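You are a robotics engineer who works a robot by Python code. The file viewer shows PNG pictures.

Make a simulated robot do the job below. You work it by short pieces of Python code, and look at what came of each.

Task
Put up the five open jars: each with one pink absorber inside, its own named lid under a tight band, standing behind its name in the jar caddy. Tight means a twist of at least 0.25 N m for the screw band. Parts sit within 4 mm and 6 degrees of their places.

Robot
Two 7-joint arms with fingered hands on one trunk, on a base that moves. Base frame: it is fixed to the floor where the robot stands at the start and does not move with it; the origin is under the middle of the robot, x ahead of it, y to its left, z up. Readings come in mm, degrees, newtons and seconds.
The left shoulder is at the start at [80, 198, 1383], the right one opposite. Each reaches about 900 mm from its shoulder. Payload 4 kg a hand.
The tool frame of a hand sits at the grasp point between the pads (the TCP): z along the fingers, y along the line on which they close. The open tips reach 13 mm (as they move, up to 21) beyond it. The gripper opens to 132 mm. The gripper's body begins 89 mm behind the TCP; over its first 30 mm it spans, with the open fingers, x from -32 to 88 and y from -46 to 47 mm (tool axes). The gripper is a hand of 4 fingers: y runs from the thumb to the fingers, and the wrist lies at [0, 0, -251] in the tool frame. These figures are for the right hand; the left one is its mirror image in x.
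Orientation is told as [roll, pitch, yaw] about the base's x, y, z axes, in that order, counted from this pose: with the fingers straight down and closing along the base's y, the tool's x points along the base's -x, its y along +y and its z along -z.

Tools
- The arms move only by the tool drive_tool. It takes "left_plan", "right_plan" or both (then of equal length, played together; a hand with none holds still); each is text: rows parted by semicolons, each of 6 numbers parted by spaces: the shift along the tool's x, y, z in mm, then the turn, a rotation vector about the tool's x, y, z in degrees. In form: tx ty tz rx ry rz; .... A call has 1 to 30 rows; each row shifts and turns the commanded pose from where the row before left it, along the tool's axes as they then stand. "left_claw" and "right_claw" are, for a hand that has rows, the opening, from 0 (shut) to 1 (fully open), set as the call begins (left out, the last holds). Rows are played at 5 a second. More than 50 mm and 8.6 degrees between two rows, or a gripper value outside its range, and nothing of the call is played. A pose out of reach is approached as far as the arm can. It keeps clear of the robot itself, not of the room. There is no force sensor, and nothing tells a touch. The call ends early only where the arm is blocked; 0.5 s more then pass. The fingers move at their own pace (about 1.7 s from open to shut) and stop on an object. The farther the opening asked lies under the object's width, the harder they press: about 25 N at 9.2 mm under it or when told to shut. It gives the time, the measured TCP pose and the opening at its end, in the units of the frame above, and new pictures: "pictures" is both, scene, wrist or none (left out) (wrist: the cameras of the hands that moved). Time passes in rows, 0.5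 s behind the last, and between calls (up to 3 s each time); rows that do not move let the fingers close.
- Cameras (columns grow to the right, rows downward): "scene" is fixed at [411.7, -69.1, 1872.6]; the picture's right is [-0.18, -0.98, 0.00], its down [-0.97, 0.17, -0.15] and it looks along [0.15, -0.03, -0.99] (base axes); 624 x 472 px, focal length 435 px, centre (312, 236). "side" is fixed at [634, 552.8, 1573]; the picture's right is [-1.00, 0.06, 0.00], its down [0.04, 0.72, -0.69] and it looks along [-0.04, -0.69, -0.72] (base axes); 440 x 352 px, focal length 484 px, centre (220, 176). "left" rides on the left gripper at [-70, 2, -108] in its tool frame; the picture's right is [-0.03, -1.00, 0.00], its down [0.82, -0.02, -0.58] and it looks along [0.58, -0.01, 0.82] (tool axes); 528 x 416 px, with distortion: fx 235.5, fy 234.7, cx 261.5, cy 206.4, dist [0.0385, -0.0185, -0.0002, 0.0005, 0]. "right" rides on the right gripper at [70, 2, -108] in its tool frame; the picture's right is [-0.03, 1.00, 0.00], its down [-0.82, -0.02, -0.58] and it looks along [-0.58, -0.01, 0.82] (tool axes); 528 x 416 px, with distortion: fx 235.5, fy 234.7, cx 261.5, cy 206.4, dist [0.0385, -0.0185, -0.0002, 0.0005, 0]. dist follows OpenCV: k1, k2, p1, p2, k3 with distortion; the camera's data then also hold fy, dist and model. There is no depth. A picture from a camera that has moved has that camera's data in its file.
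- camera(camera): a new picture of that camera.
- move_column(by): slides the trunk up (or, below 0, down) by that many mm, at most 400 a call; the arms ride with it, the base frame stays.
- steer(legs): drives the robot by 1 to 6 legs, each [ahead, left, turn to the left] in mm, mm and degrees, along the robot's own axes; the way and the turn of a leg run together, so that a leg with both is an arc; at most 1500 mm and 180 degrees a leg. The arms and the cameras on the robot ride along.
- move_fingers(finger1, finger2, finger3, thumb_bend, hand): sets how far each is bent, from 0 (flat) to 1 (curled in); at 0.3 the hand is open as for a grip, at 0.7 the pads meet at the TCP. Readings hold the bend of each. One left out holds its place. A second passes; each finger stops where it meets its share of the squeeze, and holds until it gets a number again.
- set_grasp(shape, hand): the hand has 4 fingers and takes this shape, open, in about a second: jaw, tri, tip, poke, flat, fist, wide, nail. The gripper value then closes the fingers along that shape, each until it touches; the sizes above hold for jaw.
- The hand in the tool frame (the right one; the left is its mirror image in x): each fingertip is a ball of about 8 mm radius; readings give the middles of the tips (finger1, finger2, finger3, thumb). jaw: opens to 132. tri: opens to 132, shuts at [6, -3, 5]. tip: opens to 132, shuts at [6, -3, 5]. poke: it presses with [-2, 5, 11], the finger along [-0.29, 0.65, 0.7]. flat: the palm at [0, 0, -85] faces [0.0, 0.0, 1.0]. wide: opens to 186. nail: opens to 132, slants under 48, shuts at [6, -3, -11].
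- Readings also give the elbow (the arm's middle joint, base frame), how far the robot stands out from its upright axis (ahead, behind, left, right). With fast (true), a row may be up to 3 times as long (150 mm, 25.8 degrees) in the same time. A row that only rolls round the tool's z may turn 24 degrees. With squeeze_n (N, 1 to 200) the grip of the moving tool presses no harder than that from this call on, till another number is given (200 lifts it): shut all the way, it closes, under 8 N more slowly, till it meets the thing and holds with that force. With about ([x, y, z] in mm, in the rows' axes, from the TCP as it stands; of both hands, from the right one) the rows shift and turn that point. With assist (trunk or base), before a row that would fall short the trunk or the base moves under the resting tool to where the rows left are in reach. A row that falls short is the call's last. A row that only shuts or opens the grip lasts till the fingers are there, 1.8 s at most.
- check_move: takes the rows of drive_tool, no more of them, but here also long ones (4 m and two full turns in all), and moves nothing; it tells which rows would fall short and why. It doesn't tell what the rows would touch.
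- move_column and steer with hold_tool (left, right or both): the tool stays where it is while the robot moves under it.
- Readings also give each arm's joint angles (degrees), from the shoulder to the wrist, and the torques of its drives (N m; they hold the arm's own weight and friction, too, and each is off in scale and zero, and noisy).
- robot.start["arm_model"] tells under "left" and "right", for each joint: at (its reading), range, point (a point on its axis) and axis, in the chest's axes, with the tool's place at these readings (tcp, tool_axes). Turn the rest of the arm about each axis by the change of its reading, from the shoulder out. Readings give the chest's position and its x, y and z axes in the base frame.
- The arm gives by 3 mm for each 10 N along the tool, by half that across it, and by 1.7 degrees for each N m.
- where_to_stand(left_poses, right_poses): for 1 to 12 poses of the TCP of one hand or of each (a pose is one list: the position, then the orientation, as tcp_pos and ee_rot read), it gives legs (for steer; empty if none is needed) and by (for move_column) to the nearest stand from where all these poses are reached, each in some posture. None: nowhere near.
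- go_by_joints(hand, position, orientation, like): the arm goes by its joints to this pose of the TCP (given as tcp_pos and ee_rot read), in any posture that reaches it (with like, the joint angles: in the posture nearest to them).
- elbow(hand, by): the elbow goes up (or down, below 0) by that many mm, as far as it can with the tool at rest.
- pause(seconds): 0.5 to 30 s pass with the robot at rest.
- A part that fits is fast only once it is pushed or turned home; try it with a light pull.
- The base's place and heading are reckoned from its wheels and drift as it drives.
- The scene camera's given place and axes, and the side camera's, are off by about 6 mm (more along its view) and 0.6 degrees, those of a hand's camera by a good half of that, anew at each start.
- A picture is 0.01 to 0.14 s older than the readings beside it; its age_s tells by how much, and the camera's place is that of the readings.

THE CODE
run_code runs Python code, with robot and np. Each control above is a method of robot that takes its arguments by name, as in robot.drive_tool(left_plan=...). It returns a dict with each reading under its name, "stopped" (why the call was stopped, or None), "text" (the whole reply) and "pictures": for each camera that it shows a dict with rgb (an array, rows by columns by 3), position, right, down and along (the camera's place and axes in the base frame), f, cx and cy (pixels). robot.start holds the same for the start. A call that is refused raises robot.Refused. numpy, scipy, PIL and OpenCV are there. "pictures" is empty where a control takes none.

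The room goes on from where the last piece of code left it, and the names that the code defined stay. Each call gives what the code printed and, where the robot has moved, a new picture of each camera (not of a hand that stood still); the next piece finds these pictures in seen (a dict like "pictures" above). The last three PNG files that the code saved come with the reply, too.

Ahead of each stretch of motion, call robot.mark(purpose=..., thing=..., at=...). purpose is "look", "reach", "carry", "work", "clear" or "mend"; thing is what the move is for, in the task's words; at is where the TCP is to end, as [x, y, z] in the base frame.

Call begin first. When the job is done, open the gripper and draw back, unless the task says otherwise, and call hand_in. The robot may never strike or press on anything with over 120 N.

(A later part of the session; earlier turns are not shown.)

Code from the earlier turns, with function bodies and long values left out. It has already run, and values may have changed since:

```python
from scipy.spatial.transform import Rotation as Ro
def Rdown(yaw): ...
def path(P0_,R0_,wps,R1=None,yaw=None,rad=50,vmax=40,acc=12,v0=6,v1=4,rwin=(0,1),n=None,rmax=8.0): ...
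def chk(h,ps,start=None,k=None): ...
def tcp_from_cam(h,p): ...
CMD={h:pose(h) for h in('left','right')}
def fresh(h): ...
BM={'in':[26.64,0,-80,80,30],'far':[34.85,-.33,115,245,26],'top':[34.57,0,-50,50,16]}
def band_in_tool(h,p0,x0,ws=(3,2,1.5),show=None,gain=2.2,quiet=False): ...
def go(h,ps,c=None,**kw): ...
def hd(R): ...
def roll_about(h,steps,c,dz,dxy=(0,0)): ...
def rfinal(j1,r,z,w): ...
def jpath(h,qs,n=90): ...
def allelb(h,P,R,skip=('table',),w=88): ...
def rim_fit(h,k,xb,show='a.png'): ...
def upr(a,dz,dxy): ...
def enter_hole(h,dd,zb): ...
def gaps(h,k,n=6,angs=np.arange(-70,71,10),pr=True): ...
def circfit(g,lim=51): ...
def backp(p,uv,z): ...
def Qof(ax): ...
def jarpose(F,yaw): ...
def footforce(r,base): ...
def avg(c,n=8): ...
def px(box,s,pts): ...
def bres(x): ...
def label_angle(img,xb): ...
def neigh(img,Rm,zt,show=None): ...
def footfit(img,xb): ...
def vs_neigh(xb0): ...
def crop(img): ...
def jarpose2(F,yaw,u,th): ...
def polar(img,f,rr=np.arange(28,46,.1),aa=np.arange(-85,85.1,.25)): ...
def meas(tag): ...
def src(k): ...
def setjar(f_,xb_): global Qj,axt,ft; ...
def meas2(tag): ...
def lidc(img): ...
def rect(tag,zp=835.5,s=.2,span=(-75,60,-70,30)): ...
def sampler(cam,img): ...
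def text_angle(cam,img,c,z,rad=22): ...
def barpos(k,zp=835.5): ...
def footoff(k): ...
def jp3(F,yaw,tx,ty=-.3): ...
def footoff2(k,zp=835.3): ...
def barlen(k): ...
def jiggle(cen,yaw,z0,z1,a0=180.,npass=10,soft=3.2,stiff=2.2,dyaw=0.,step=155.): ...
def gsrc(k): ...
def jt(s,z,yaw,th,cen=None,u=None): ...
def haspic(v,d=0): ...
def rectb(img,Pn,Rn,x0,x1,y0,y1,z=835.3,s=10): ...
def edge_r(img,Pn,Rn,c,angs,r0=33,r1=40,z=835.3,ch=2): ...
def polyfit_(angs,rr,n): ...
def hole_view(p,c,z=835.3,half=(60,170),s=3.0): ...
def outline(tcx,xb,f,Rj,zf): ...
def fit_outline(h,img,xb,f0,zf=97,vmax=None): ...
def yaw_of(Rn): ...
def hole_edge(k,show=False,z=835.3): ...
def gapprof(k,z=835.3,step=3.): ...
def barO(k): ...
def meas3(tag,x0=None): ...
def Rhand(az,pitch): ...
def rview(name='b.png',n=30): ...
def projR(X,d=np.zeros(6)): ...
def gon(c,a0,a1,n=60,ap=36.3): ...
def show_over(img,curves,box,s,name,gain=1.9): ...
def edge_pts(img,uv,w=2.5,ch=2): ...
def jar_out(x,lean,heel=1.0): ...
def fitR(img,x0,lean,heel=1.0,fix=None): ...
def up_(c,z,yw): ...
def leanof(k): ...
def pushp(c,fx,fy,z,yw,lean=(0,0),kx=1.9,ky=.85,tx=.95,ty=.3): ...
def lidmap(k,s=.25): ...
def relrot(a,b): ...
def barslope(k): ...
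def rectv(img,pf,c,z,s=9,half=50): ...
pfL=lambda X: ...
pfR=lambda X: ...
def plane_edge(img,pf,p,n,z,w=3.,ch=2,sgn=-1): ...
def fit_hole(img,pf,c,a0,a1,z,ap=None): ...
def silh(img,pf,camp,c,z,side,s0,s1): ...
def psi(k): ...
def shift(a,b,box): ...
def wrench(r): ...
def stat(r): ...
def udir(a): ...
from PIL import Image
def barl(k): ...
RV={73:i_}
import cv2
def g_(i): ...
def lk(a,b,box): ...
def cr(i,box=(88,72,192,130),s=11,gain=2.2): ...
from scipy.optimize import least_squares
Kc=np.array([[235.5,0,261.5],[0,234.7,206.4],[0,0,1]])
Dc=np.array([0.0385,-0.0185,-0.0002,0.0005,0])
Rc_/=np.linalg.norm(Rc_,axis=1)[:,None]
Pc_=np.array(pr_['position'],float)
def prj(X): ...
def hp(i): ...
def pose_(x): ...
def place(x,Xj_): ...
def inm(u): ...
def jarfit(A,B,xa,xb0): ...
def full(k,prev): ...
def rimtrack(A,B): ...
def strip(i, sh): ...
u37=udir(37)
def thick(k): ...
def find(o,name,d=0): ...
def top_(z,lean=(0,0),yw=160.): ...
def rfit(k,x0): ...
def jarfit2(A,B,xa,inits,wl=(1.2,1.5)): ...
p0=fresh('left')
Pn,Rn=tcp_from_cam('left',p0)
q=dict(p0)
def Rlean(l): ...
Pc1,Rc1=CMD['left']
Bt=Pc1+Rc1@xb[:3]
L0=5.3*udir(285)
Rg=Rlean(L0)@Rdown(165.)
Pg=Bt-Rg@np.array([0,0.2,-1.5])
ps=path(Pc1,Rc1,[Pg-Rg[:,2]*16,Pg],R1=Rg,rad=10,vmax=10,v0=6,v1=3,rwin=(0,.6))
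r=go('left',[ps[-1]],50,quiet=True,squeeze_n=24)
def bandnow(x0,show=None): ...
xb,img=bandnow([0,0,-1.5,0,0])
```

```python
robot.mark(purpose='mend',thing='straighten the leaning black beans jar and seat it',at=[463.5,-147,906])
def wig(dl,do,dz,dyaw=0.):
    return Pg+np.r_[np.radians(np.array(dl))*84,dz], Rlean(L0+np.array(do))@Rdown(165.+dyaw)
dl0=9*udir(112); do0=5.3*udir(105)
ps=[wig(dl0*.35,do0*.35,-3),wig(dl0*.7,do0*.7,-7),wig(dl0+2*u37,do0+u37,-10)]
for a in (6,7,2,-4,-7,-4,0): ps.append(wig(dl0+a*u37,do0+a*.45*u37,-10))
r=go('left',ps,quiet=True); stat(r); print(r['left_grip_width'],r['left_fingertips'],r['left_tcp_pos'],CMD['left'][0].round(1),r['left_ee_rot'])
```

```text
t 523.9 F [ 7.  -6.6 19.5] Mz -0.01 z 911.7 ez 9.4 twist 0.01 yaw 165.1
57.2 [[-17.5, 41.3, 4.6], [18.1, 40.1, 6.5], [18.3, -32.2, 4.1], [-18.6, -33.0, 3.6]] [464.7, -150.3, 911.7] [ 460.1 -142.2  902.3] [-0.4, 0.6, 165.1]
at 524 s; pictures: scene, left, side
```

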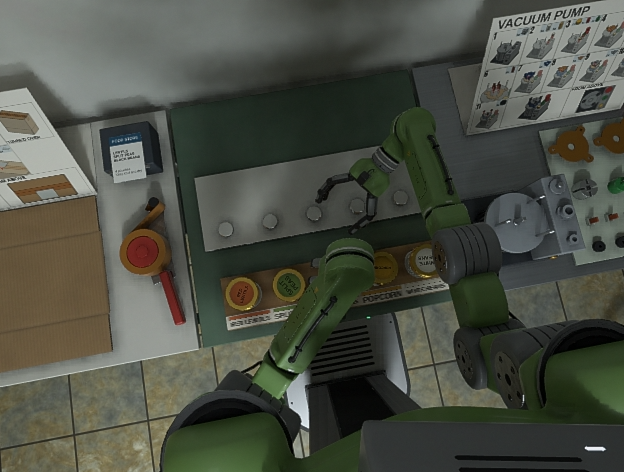

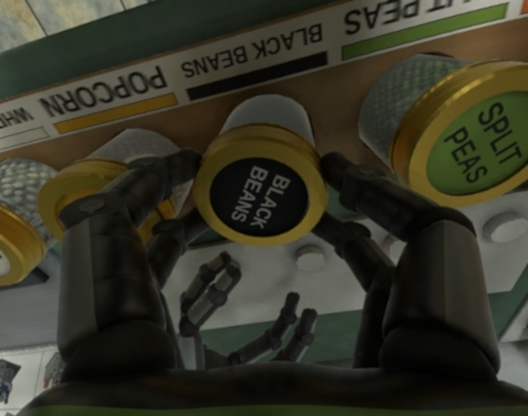

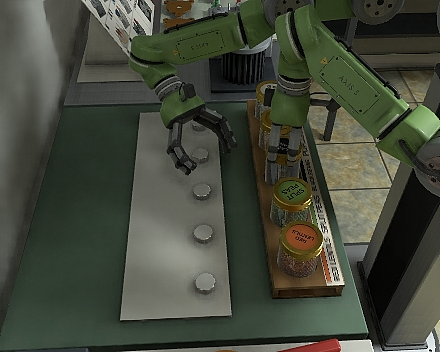

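```python
xb,img=bandnow([0,0,-2.5,0,0])
def side_(k):
    RV[k]=rview('b.png'); Image.fromarray(np.clip(RV[k]*1.9,0,255).astype(np.uint8)).crop((0,0,320,260)).resize((1120,910),Image.BICUBIC).save('b.png')
side_(94)
```

```text
band in tool [ 0.38  4.24 -2.82  4.04 -4.24] base [ 464.1 -154.   914.5] lean [ 2.2 -5.4] label 110.0 TCP [ 464.9 -149.8  911.7]
at 524 s; pictures: b.png
```

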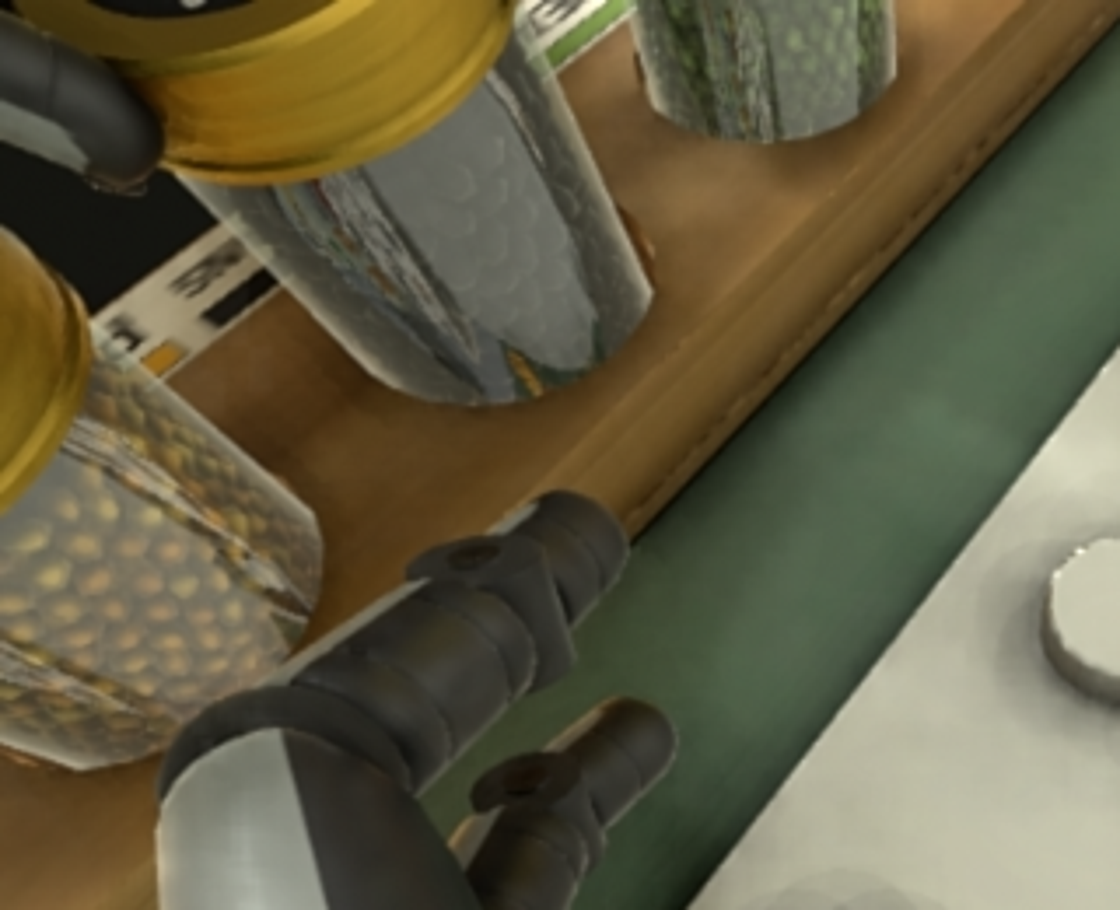

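```python
def bp(u,z):
    n=cv2.undistortPoints(np.array([[u]],float),Kc,Dc)[0,0]; d=Rc_.T@np.r_[n,1]; return Pc_+d*(z-Pc_[2])/d[2]
stat_boxes=[((178,20,258,50),834.5),((350,65,405,120),815),((290,150,345,210),815),((205,265,270,330),815),((395,5,445,55),815),((40,62,70,112),835),((0,75,25,150),900),((55,135,100,185),845)]
def camfit(A,B):
    X=[];D=[]
    for b,z in stat_boxes:
        X.append(bp(((b[0]+b[2])/2,(b[1]+b[3])/2),z)); D.append(lk(A,B,b))
    X=np.array(X);D=np.array(D); u0=prj(X)
    def f(p,X): return prj((X-Pc_)@Ro.from_rotvec(np.radians(p[3:])).as_matrix().T+Pc_+p[:3])
    s=least_squares(lambda p:np.r_[(f(p,X)-u0-D).ravel()/.1,p[3:]/.3],np.zeros(6),loss='soft_l1'); return s.x,f,np.abs(s.fun[:-3]).mean()*.1
def movers(a,b):
    p,f,e=camfit(RV[a],RV[b]); o=[]
    for box,z in [((60,30,140,62),900),((128,60,162,98),858)]:
        X=bp(((box[0]+box[2])/2,(box[1]+box[3])/2),z)[None]; o.append((lk(RV[a],RV[b],box)-(f(p,X)-prj(X))[0]).round(2))
    print(a,b,'cam',p.round(2),round(e,2),'band',o[0],'beans',o[1])
for b in (88,89,90,91,92,94): movers(93,b)
```

```text
93 88 cam [ 0.35 -0.44  0.39  0.01 -0.11  0.11] 0.17 band [0.83 1.68] beans [ 0.   -0.03]
93 89 cam [-0.17  0.53  0.68  0.05 -0.14  0.07] 0.19 band [0.28 0.33] beans [0.14 0.07]
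93 90 cam [-0.17  1.17  0.41  0.02 -0.18 -0.04] 0.24 band [0.34 0.45] beans [ 0.22 -0.01]
93 91 cam [-0.6   1.99  0.17  0.02 -0.07 -0.06] 0.2 band [-0.2  -0.04] beans [ 0.   -0.15]
93 92 cam [ 0.29  1.51  0.09 -0.04 -0.   -0.09] 0.16 band [-0.13  0.3 ] beans [-0.03 -0.11]
93 94 cam [ 0.02  2.29  0.04 -0.01  0.18 -0.07] 0.21 band [-0.9  -1.34] beans [ 0.05 -0.19]
at 524 s; pictures: none, as the robot has not moved
```

```python
dl1=np.array([-5.2,13.4]); do1=7.*udir(110)
ps=[wig((dl0+dl1)/2,(do0+do1)/2,-12.5),wig(dl1+2*u37,do1+u37,-15)]
for a in (5.5,5.5,0,-5.5,-5.5,0): ps.append(wig(dl1+a*u37,do1+a*.6*u37,-15))
r=go('left',ps,quiet=True); stat(r); print(r['left_grip_width'],r['left_fingertips'],r['left_tcp_pos'],CMD['left'][0].round(1),r['left_ee_rot'])
```

```text
t 525.8 F [ 13.5 -11.8  25.8] Mz 0.21 z 910.5 ez 13.2 twist -0.21 yaw 165.3
56.6 [[-17.3, 43.1, 4.1], [17.8, 42.9, 4.8], [17.9, -30.1, 2.9], [-19.1, -31.0, 4.4]] [464.4, -147.0, 910.5] [ 457.4 -134.8  897.3] [1.3, 2.2, 165.3]
at 526 s; pictures: scene, left, side
```

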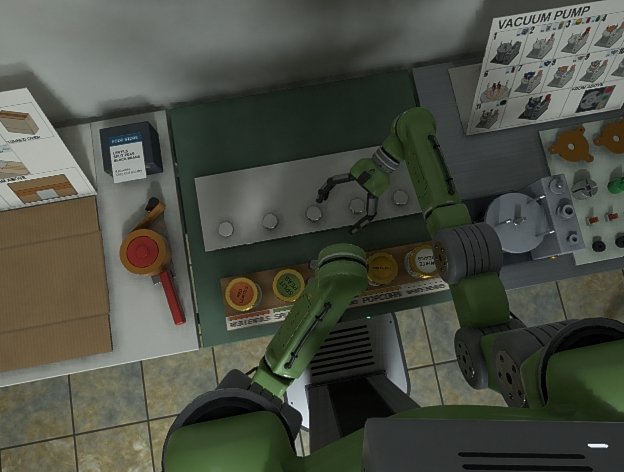

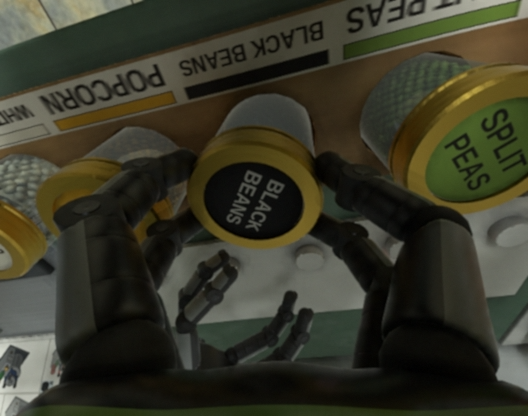

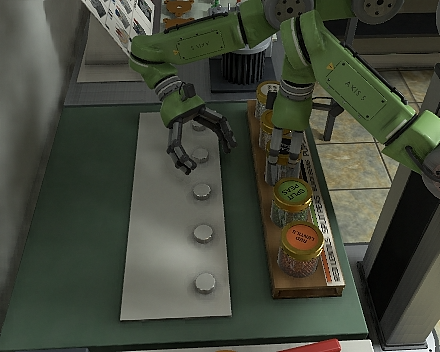

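```python
xb,img=bandnow(xb); side_(95); movers(93,95)
```

```text
band in tool [ -5.07   3.93 -12.91   9.9  -16.72] base [ 457.6 -148.5  921.7] lean [ 11.6 -11.9] label 108.5 TCP [ 464.  -146.4  908.9]
93 95 cam [ 0.49  3.16 -0.14 -0.01  0.38 -0.16] 0.29 band [3.2  6.18] beans [-0.1  -0.16]
at 526 s; pictures: b.png
```

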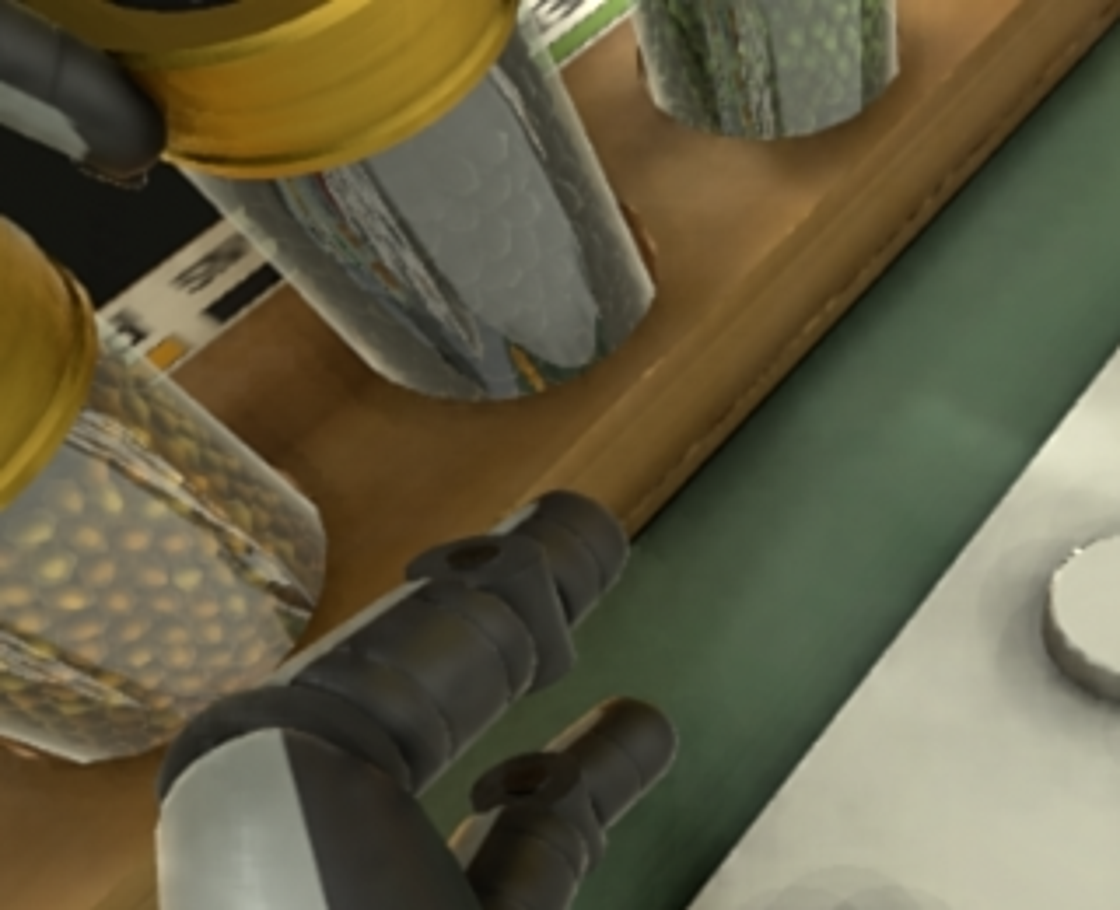

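```python
dlA=np.array([-3.0,7.5])+13*u37; doA=np.array([-1.5,4.5])+6*u37
ps=[wig(dl1+(dlA-dl1)*t,do1+(doA-do1)*t,-15+6*t) for t in (.25,.55,.85,1)]
r=go('left',ps,quiet=True); stat(r); print(r['left_grip_width'],r['left_fingertips'],r['left_tcp_pos'],CMD['left'][0].round(1),r['left_ee_rot'])
```

```text
t 527.0 F [ -8.9 -12.3  14.9] Mz -0.04 z 910.7 ez 7.4 twist 0.04 yaw 164.7
57.8 [[-17.9, 47.2, 6.1], [18.1, 46.0, 5.1], [18.4, -25.0, 1.9], [-18.6, -27.0, 3.3]] [471.0, -142.8, 910.7] [ 475.9 -132.   903.3] [4.2, -3.2, 164.7]
at 527 s; pictures: scene, left, side
```

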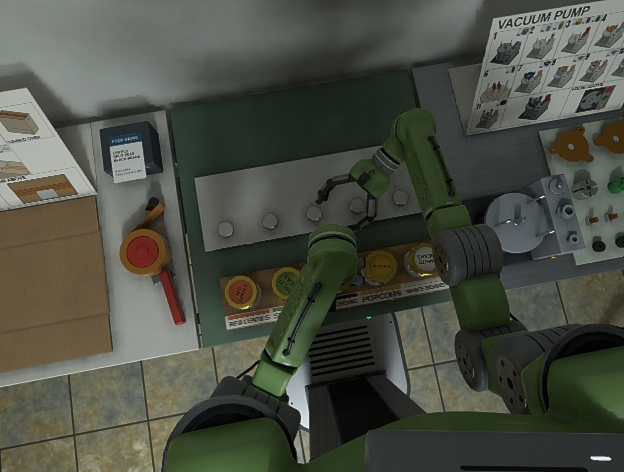

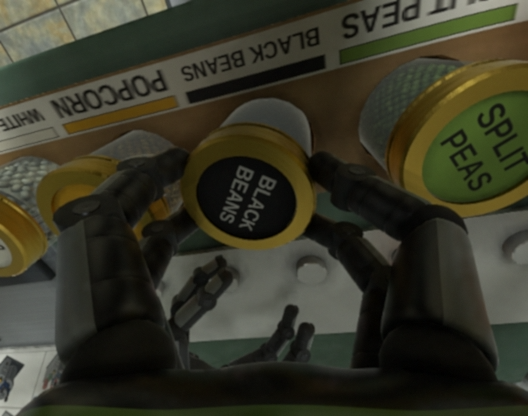

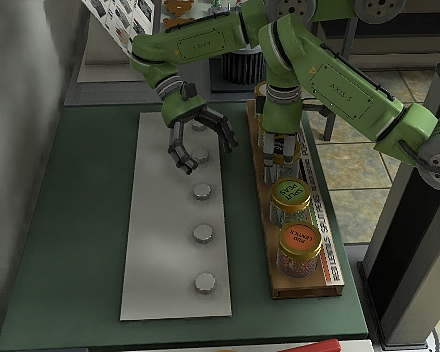

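```python
def x0tips(r):
    t=np.array(r['left_fingertips']); return [0,t[:,1].mean(),-3.5,0,0]
x0_=x0tips(r); x0_[3]=6
xb,img=bandnow(x0_); side_(96); movers(93,96)
```

```text
band in tool [-0.17 11.23 -4.73  8.29 -1.99] base [ 467.  -152.7  915.6] lean [ 3.9 -5.3] label 110.0 TCP [ 469.7 -142.2  910.1]
93 96 cam [ 3.25  5.09  0.91 -0.75  0.45 -0.23] 0.77 band [-26.1    1.84] beans [-1.19 -3.96]
at 527 s; pictures: b.png
```

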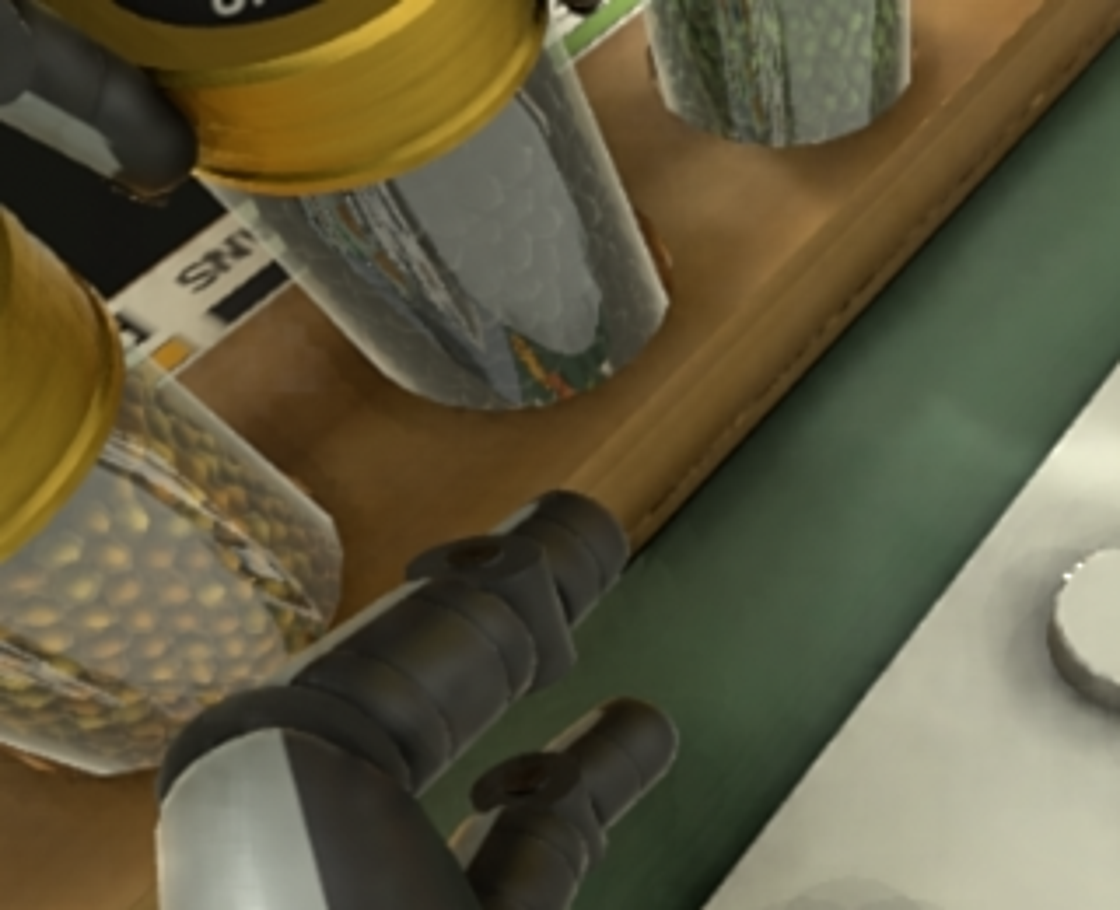

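```python
robot.mark(purpose='mend',thing='let the jar caddy settle',at=Pg.round(0).tolist())
dlN=np.array([.3,2.0]); doN=np.array([0,2.5])
ps=[wig(dlA+(dlN-dlA)*t,doA+(doN-doA)*t,-9+5*t) for t in (.2,.45,.7,.9,1)]
r=go('left',ps,quiet=True); stat(r); print(r['left_grip_width'],r['left_fingertips'],r['left_tcp_pos'],CMD['left'][0].round(1),r['left_ee_rot'])
```

```text
t 528.4 F [-2.8  3.1  8.4] Mz -0.03 z 910.6 ez 2.3 twist 0.03 yaw 164.8
56.9 [[-18.1, 39.6, 5.0], [17.4, 38.3, 3.9], [18.1, -33.9, 4.0], [-18.5, -35.0, 4.4]] [465.8, -151.0, 910.6] [ 465.5 -151.5  908.3] [-1.7, -1.6, 164.8]
at 528 s; pictures: scene, right, left, side
```

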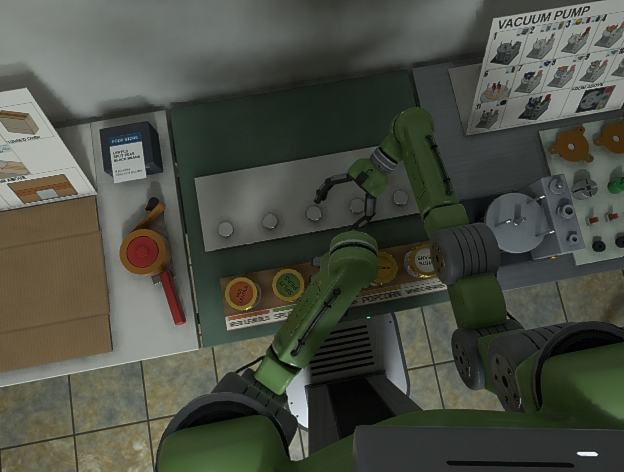

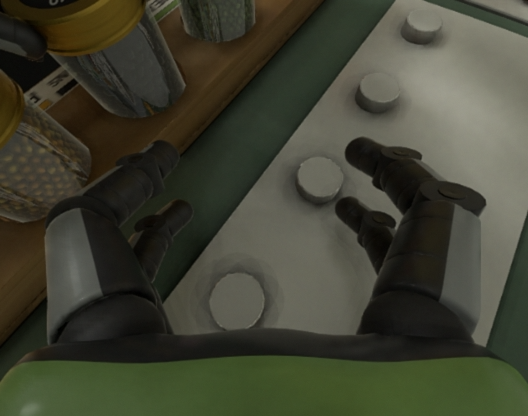

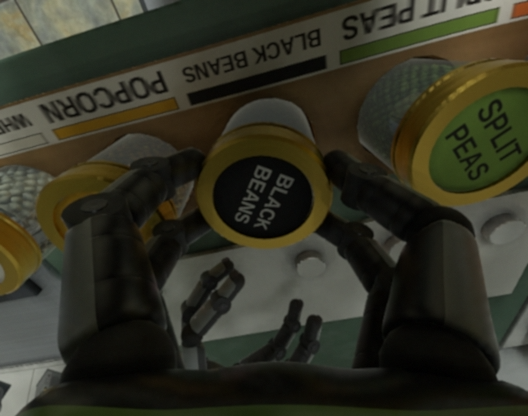

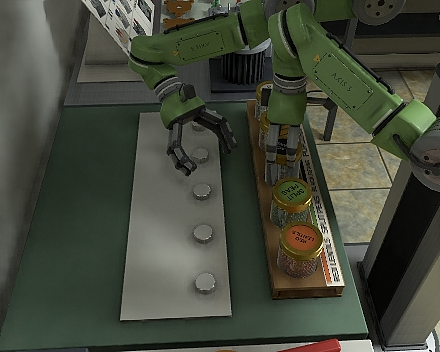

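```python
x0_=x0tips(r); x0_[3]=3
xb,img=bandnow(x0_); side_(97); movers(93,97)
print({k:lk(RV[93],RV[97],v).round(2).tolist() for k,v in {'peg1':(290,150,345,210),'peg2':(350,65,405,120),'Gfoot':(178,20,258,50),'Yfoot':(55,135,100,185)}.items()})
```

```text
band in tool [-0.22  2.29 -3.77  2.91 -1.56] base [ 464.9 -153.6  913.8] lean [ 1.9 -5.2] label 110.0 TCP [ 465.7 -151.3  910.1]
93 97 cam [-0.69  0.14 -0.82  0.01  0.13 -0.26] 0.36 band [-0.44 -1.59] beans [ 0.19 -0.5 ]
{'peg1': [-0.78, 0.6], 'peg2': [-0.46, 0.5], 'Gfoot': [0.46, -0.82], 'Yfoot': [1.05, -1.01]}
at 528 s; pictures: b.png
```

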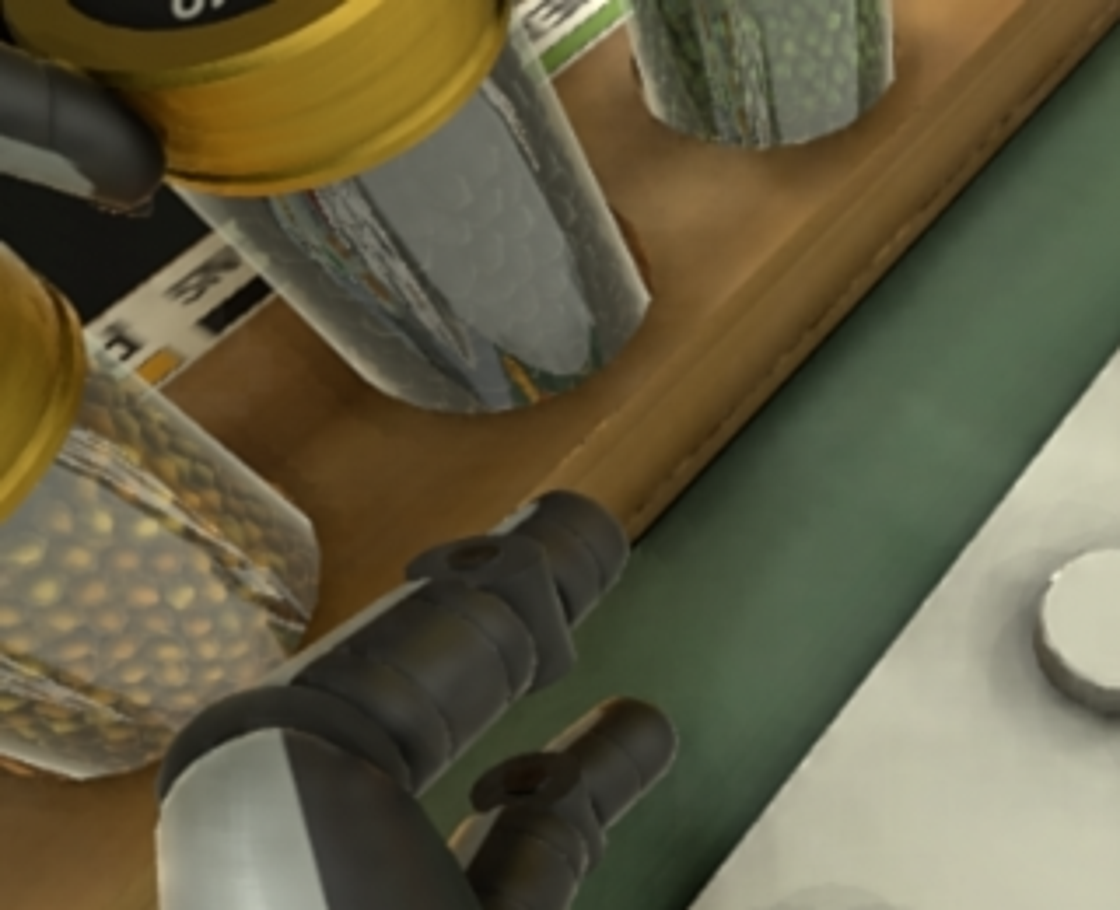

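```python
robot.mark(purpose='mend',thing='high edge of the black beans jar band, to press it level',at=[461,-144,942])
Pc1,Rc1=CMD['left']; Pr=Pc1+[-.5,-1.2,1.5]
up1=path(Pr,Rc1,[Pr-Rg[:,2]*20,np.array([465.,-153,944])],R1=Rdown(150.),rad=8,vmax=12,v0=7,v1=5,rwin=(.45,1))
Redge=Rlean(7*udir(115))@Rdown(118.)
nx=path(*up1[-1],[np.array([461.,-143.5,943])],R1=Redge,vmax=10)
chk('left',[(Pr,Rc1)]+up1+nx)
r=go('left',[(Pr,Rc1)]*2,69,quiet=True)
r=go('left',up1,quiet=True); stat(r); print(r['left_grip_width'],r['left_tcp_pos'],r['left_joint angles'])
```

```text
left 10 1 every row is in reach
   t 530.6 F [ 0.8 -0.8  2.4] Mz -0.03 z 947.4 ez 3.4 twist 0.04 yaw 150.1
69.4 [464.9, -154.9, 947.4] [-45.2, -58.0, 91.8, 82.2, 66.9, -155.9, -7.7]
at 531 s; pictures: scene, left, side
```

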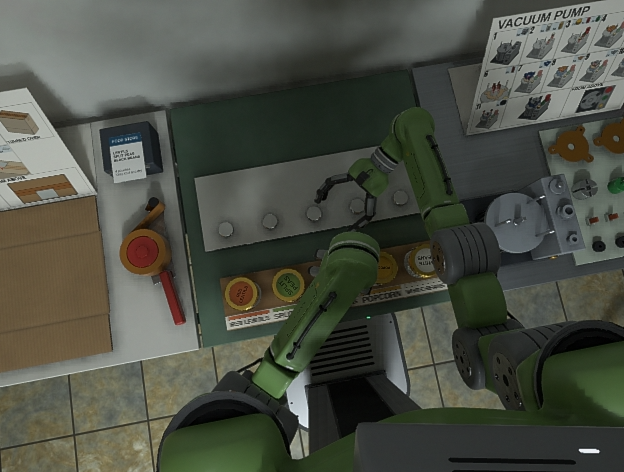

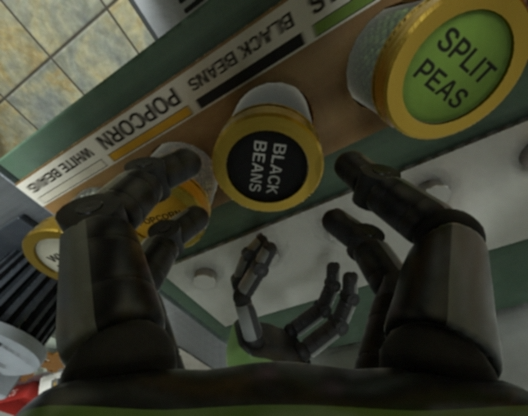

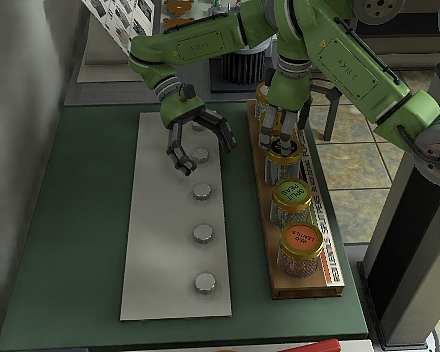

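```python
xb,img=bandnow([0,0,30,3,-4]); print(BM); Pc1,Rc1=CMD['left']; Bt=Pc1+Rc1@xb[:3]; print(Bt.round(1)); side_(98); movers(97,98)
Image.fromarray(np.clip(img*1.8,0,255).astype(np.uint8)).resize((1320,1040),Image.BICUBIC).save('a.png')
```

```text
band in tool [-1.21 -0.58 32.    4.27 -3.73] base [ 463.8 -153.3  914.3] lean [ 1.1 -5.5] label 95.5 TCP [ 464.6 -154.4  946.3]
{'in': [26.64, 0, -80, 80, 30], 'far': [34.85, -0.33, 115, 245, 26], 'top': [34.57, 0, -50, 50, 16]}
[ 464.2 -151.9  912. ]
97 98 cam [-0.19  0.87  0.2   0.01  0.01  0.02] 0.13 band [-0.4  -0.77] beans [ 0.08 -0.05]
at 531 s; pictures: b.png, a.png
```

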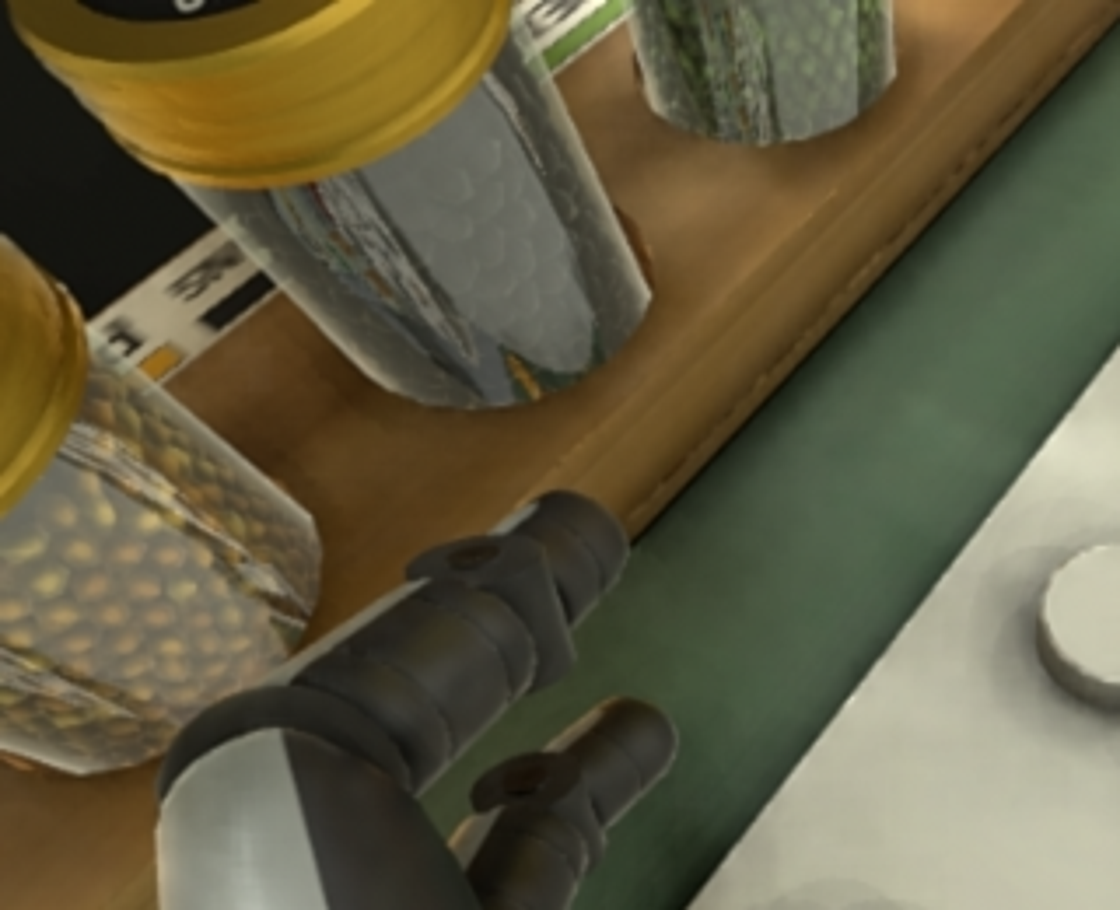

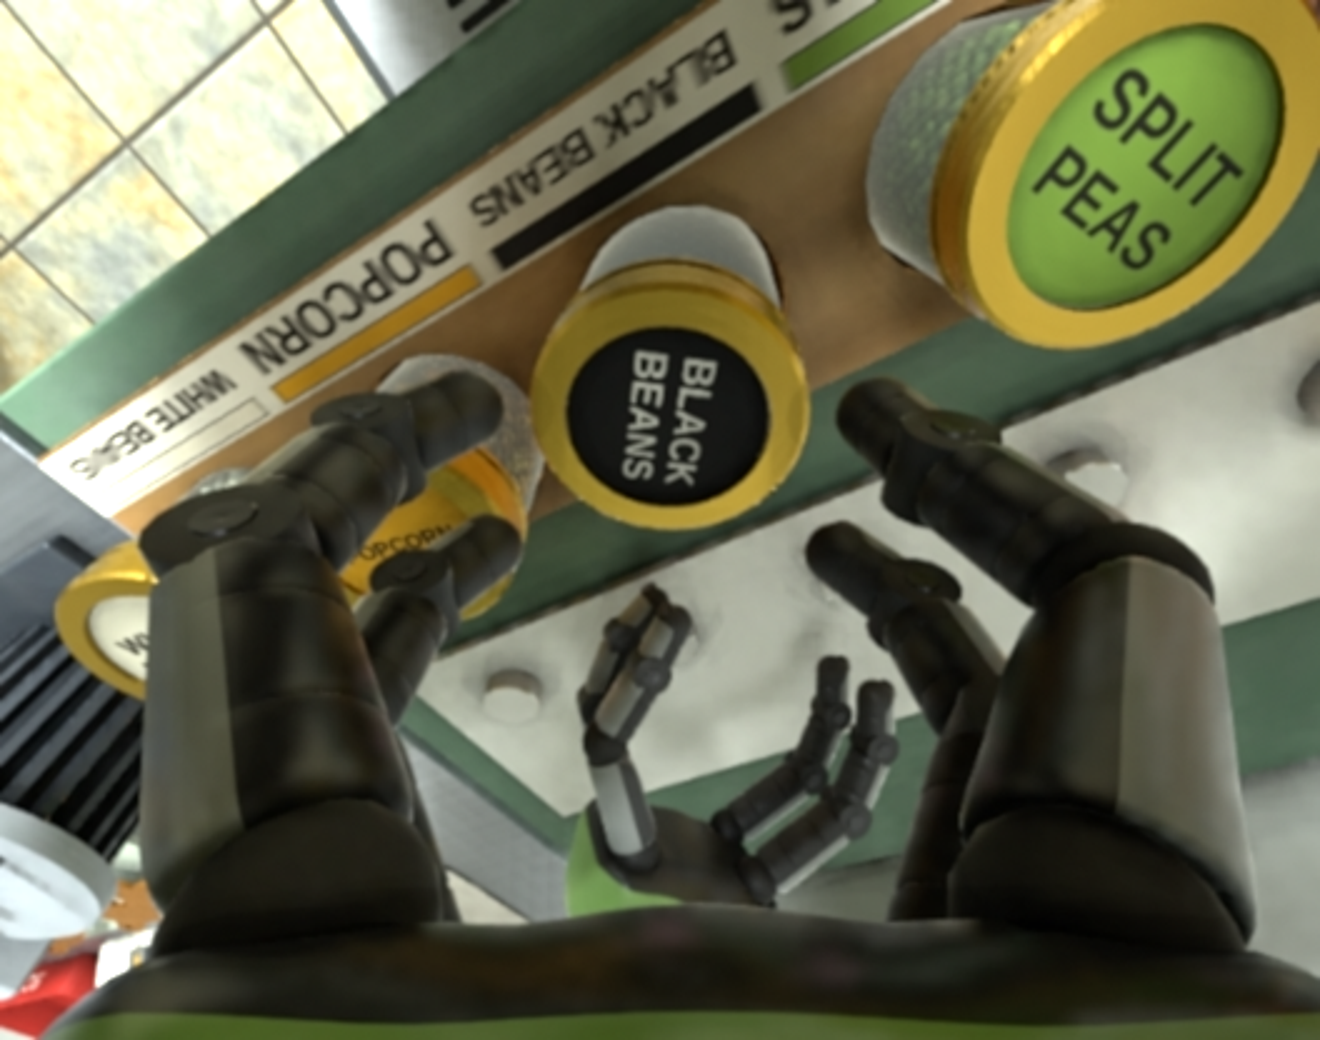

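```python
CMD['left']=(CMD['left'][0]+[-.2,-1.2,1.8],CMD['left'][1])
Bc=np.array([464.,-153.4,914.3]); ball=Bc+np.r_[30*udir(110),2.9+8]; Pe=ball-Redge@np.array([-18.5,-.5,4.6]); print(Pe.round(1))
robot.mark(purpose='mend',thing='high edge of the black beans jar band, to press it level',at=Pe.round(0).tolist())
ps=path(*CMD['left'],[Pe+[0,0,9]],R1=Redge,vmax=4,v0=3,v1=2,rmax=5.); ps+=[ps[-1]]*max(0,8-len(ps))
chk('left',ps+[(Pe+[0,0,-22],Redge)])
r=go('left',ps,0,quiet=True,squeeze_n=200); stat(r); print(r['left_grip_width'],r['left_fingertips'],r['left_tcp_pos'],CMD['left'][0].round(1),r['left_joint angles'])
```

```text
[ 461.7 -141.1  932. ]
left 9 1 every row is in reach
   t 532.7 F [-0.1  0.5  6.6] Mz -0.02 z 940.0 ez -1.0 twist 0.02 yaw 118.2
13.7 [[-17.8, 16.5, 4.2], [17.6, 15.7, 4.6], [17.8, -16.0, 5.0], [-19.5, -13.6, 4.6]] [462.1, -140.9, 940.0] [ 461.7 -141.1  941. ] [-40.6, -52.4, 70.8, 104.2, 71.2, -156.8, -41.7]
at 533 s; pictures: scene, left, side
```

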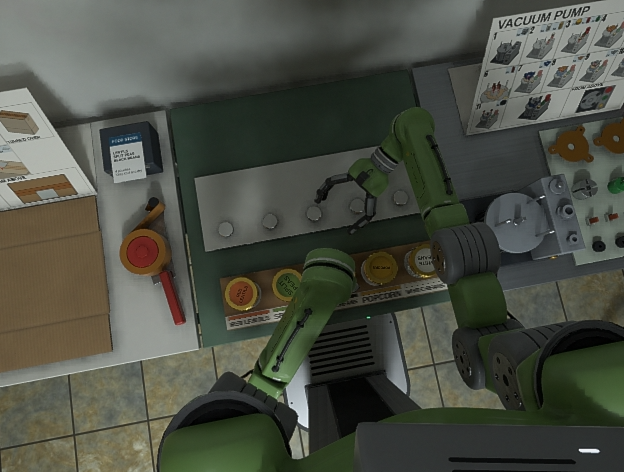

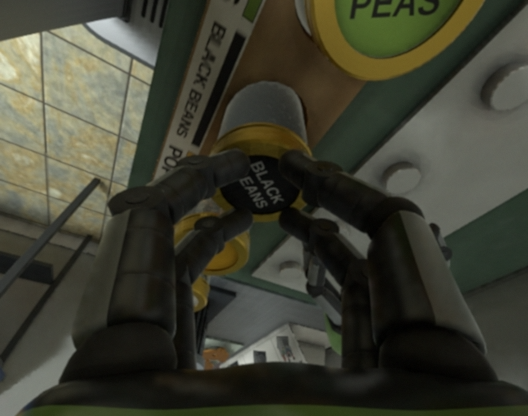

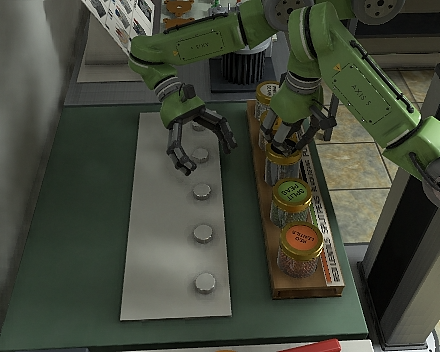

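```python
Pc1,Rc1=CMD['left']; g0=Rc1.T@(Bc-Pc1); print(g0.round(1))
xb,img=bandnow([g0[0],g0[1],g0[2],0,-12]); Bn=Pc1+Rc1@xb[:3]; print(Bn.round(1))
Image.fromarray(np.clip(img*1.8,0,255).astype(np.uint8)).crop((150,60,380,250)).resize((1150,950),Image.BICUBIC).save('a.png')
```

```text
[ 8.6  3.5 28. ]
band in tool [  9.3    5.2   30.61  -5.74 -17.73] base [ 462.8 -155.   909.6] lean [10.4 -6.4] label 65.5 TCP [ 461.5 -140.9  938.8]
[ 463.  -155.1  911.8]
at 533 s; pictures: a.png
```

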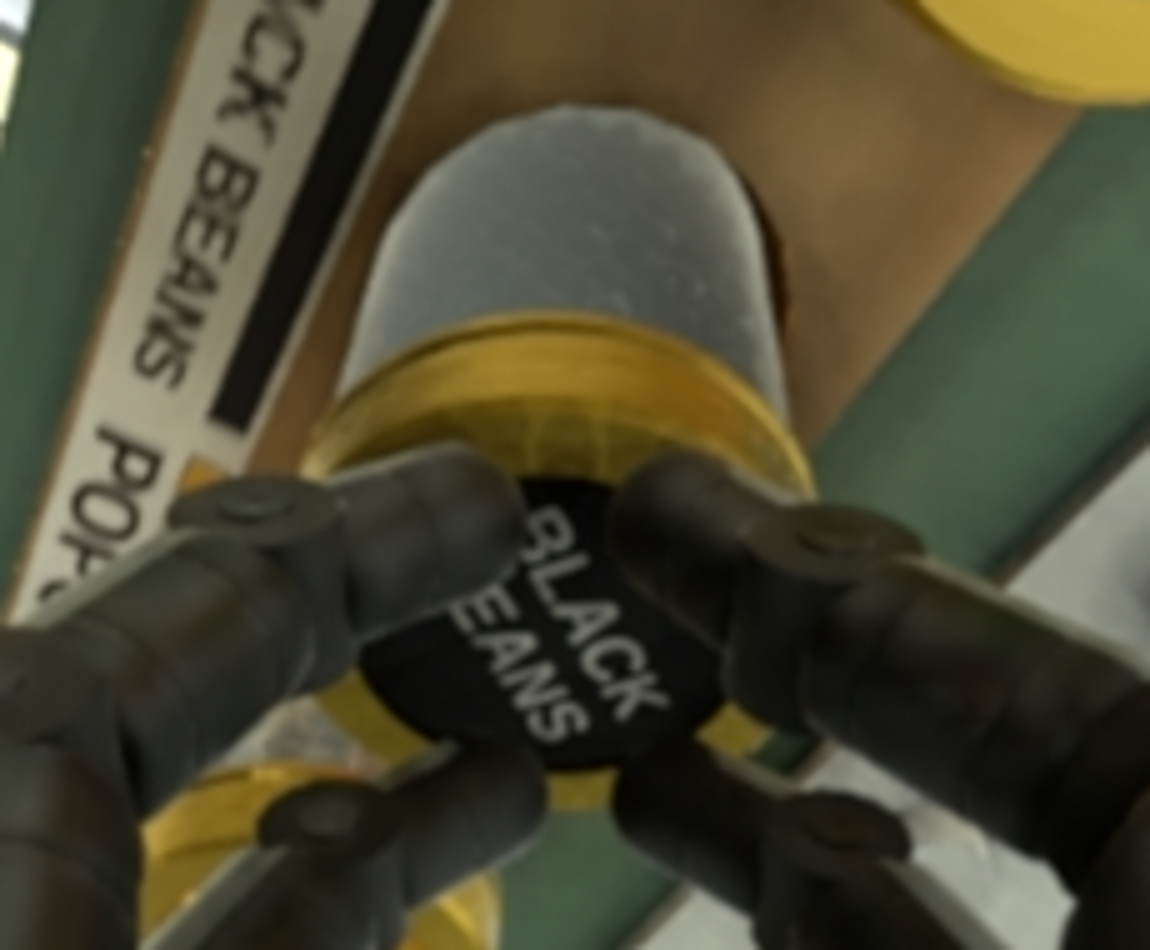

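```python
u115=udir(115)
def edge_(d,lat=None):
    lat=max(d,0)*.36 if lat is None else lat
    return Pe+np.r_[lat*udir(122)+[-.3,-.5],-d],Redge
r=go('left',[CMD['left']],0,quiet=True); print(r['left_grip_width'],r['left_fingertips'])
ps=[edge_(d) for d in (-5,-1.5,2,7,13,18,21)]
r=go('left',ps,quiet=True); stat(r); print(r['left_grip_width'],r['left_fingertips'],r['left_tcp_pos'],CMD['left'][0].round(1),r['left_ee_rot'])
```

```text
0.0 [[-17.6, 7.2, 5.9], [17.9, 5.8, 5.8], [17.2, -6.7, 6.3], [-18.0, -4.3, 5.3]]
   t 535.5 F [ 5.9 -2.  56.7] Mz -0.09 z 931.8 ez 20.8 twist 0.07 yaw 118.1
0.0 [[-18.1, 8.2, 2.7], [18.1, 4.6, 5.5], [18.4, -5.0, 5.2], [-17.7, -1.5, 3.8]] [464.0, -141.1, 931.8] [ 457.4 -135.2  911. ] [0.0, 7.2, 118.1]
at 536 s; pictures: scene, left, side
```

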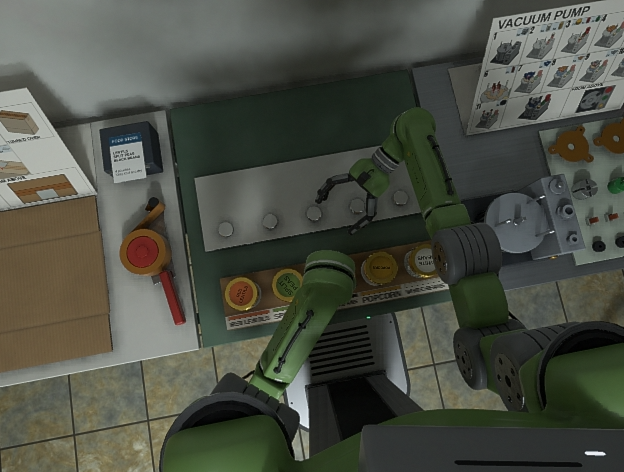

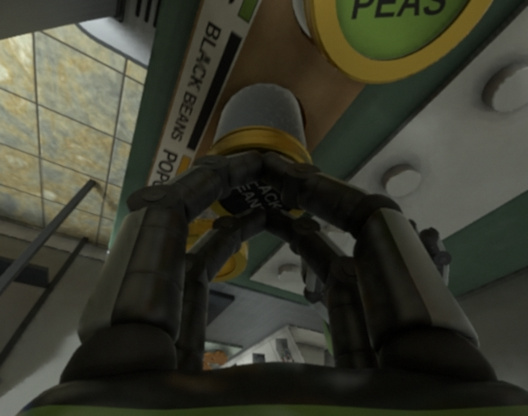

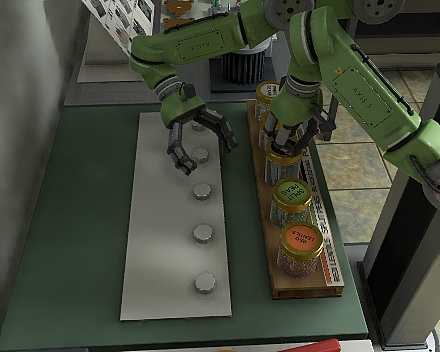

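```python
side_(99); movers(98,99)
Image.fromarray(np.clip(avg('left',15)*1.8,0,255).astype(np.uint8)).crop((150,60,380,250)).resize((1150,950),Image.BICUBIC).save('a.png')
```

```text
98 99 cam [ 0.33  1.27  0.19  0.05  0.03 -0.11] 0.13 band [-0.61 -1.1 ] beans [0.3  0.04]
at 536 s; pictures: b.png, a.png
```

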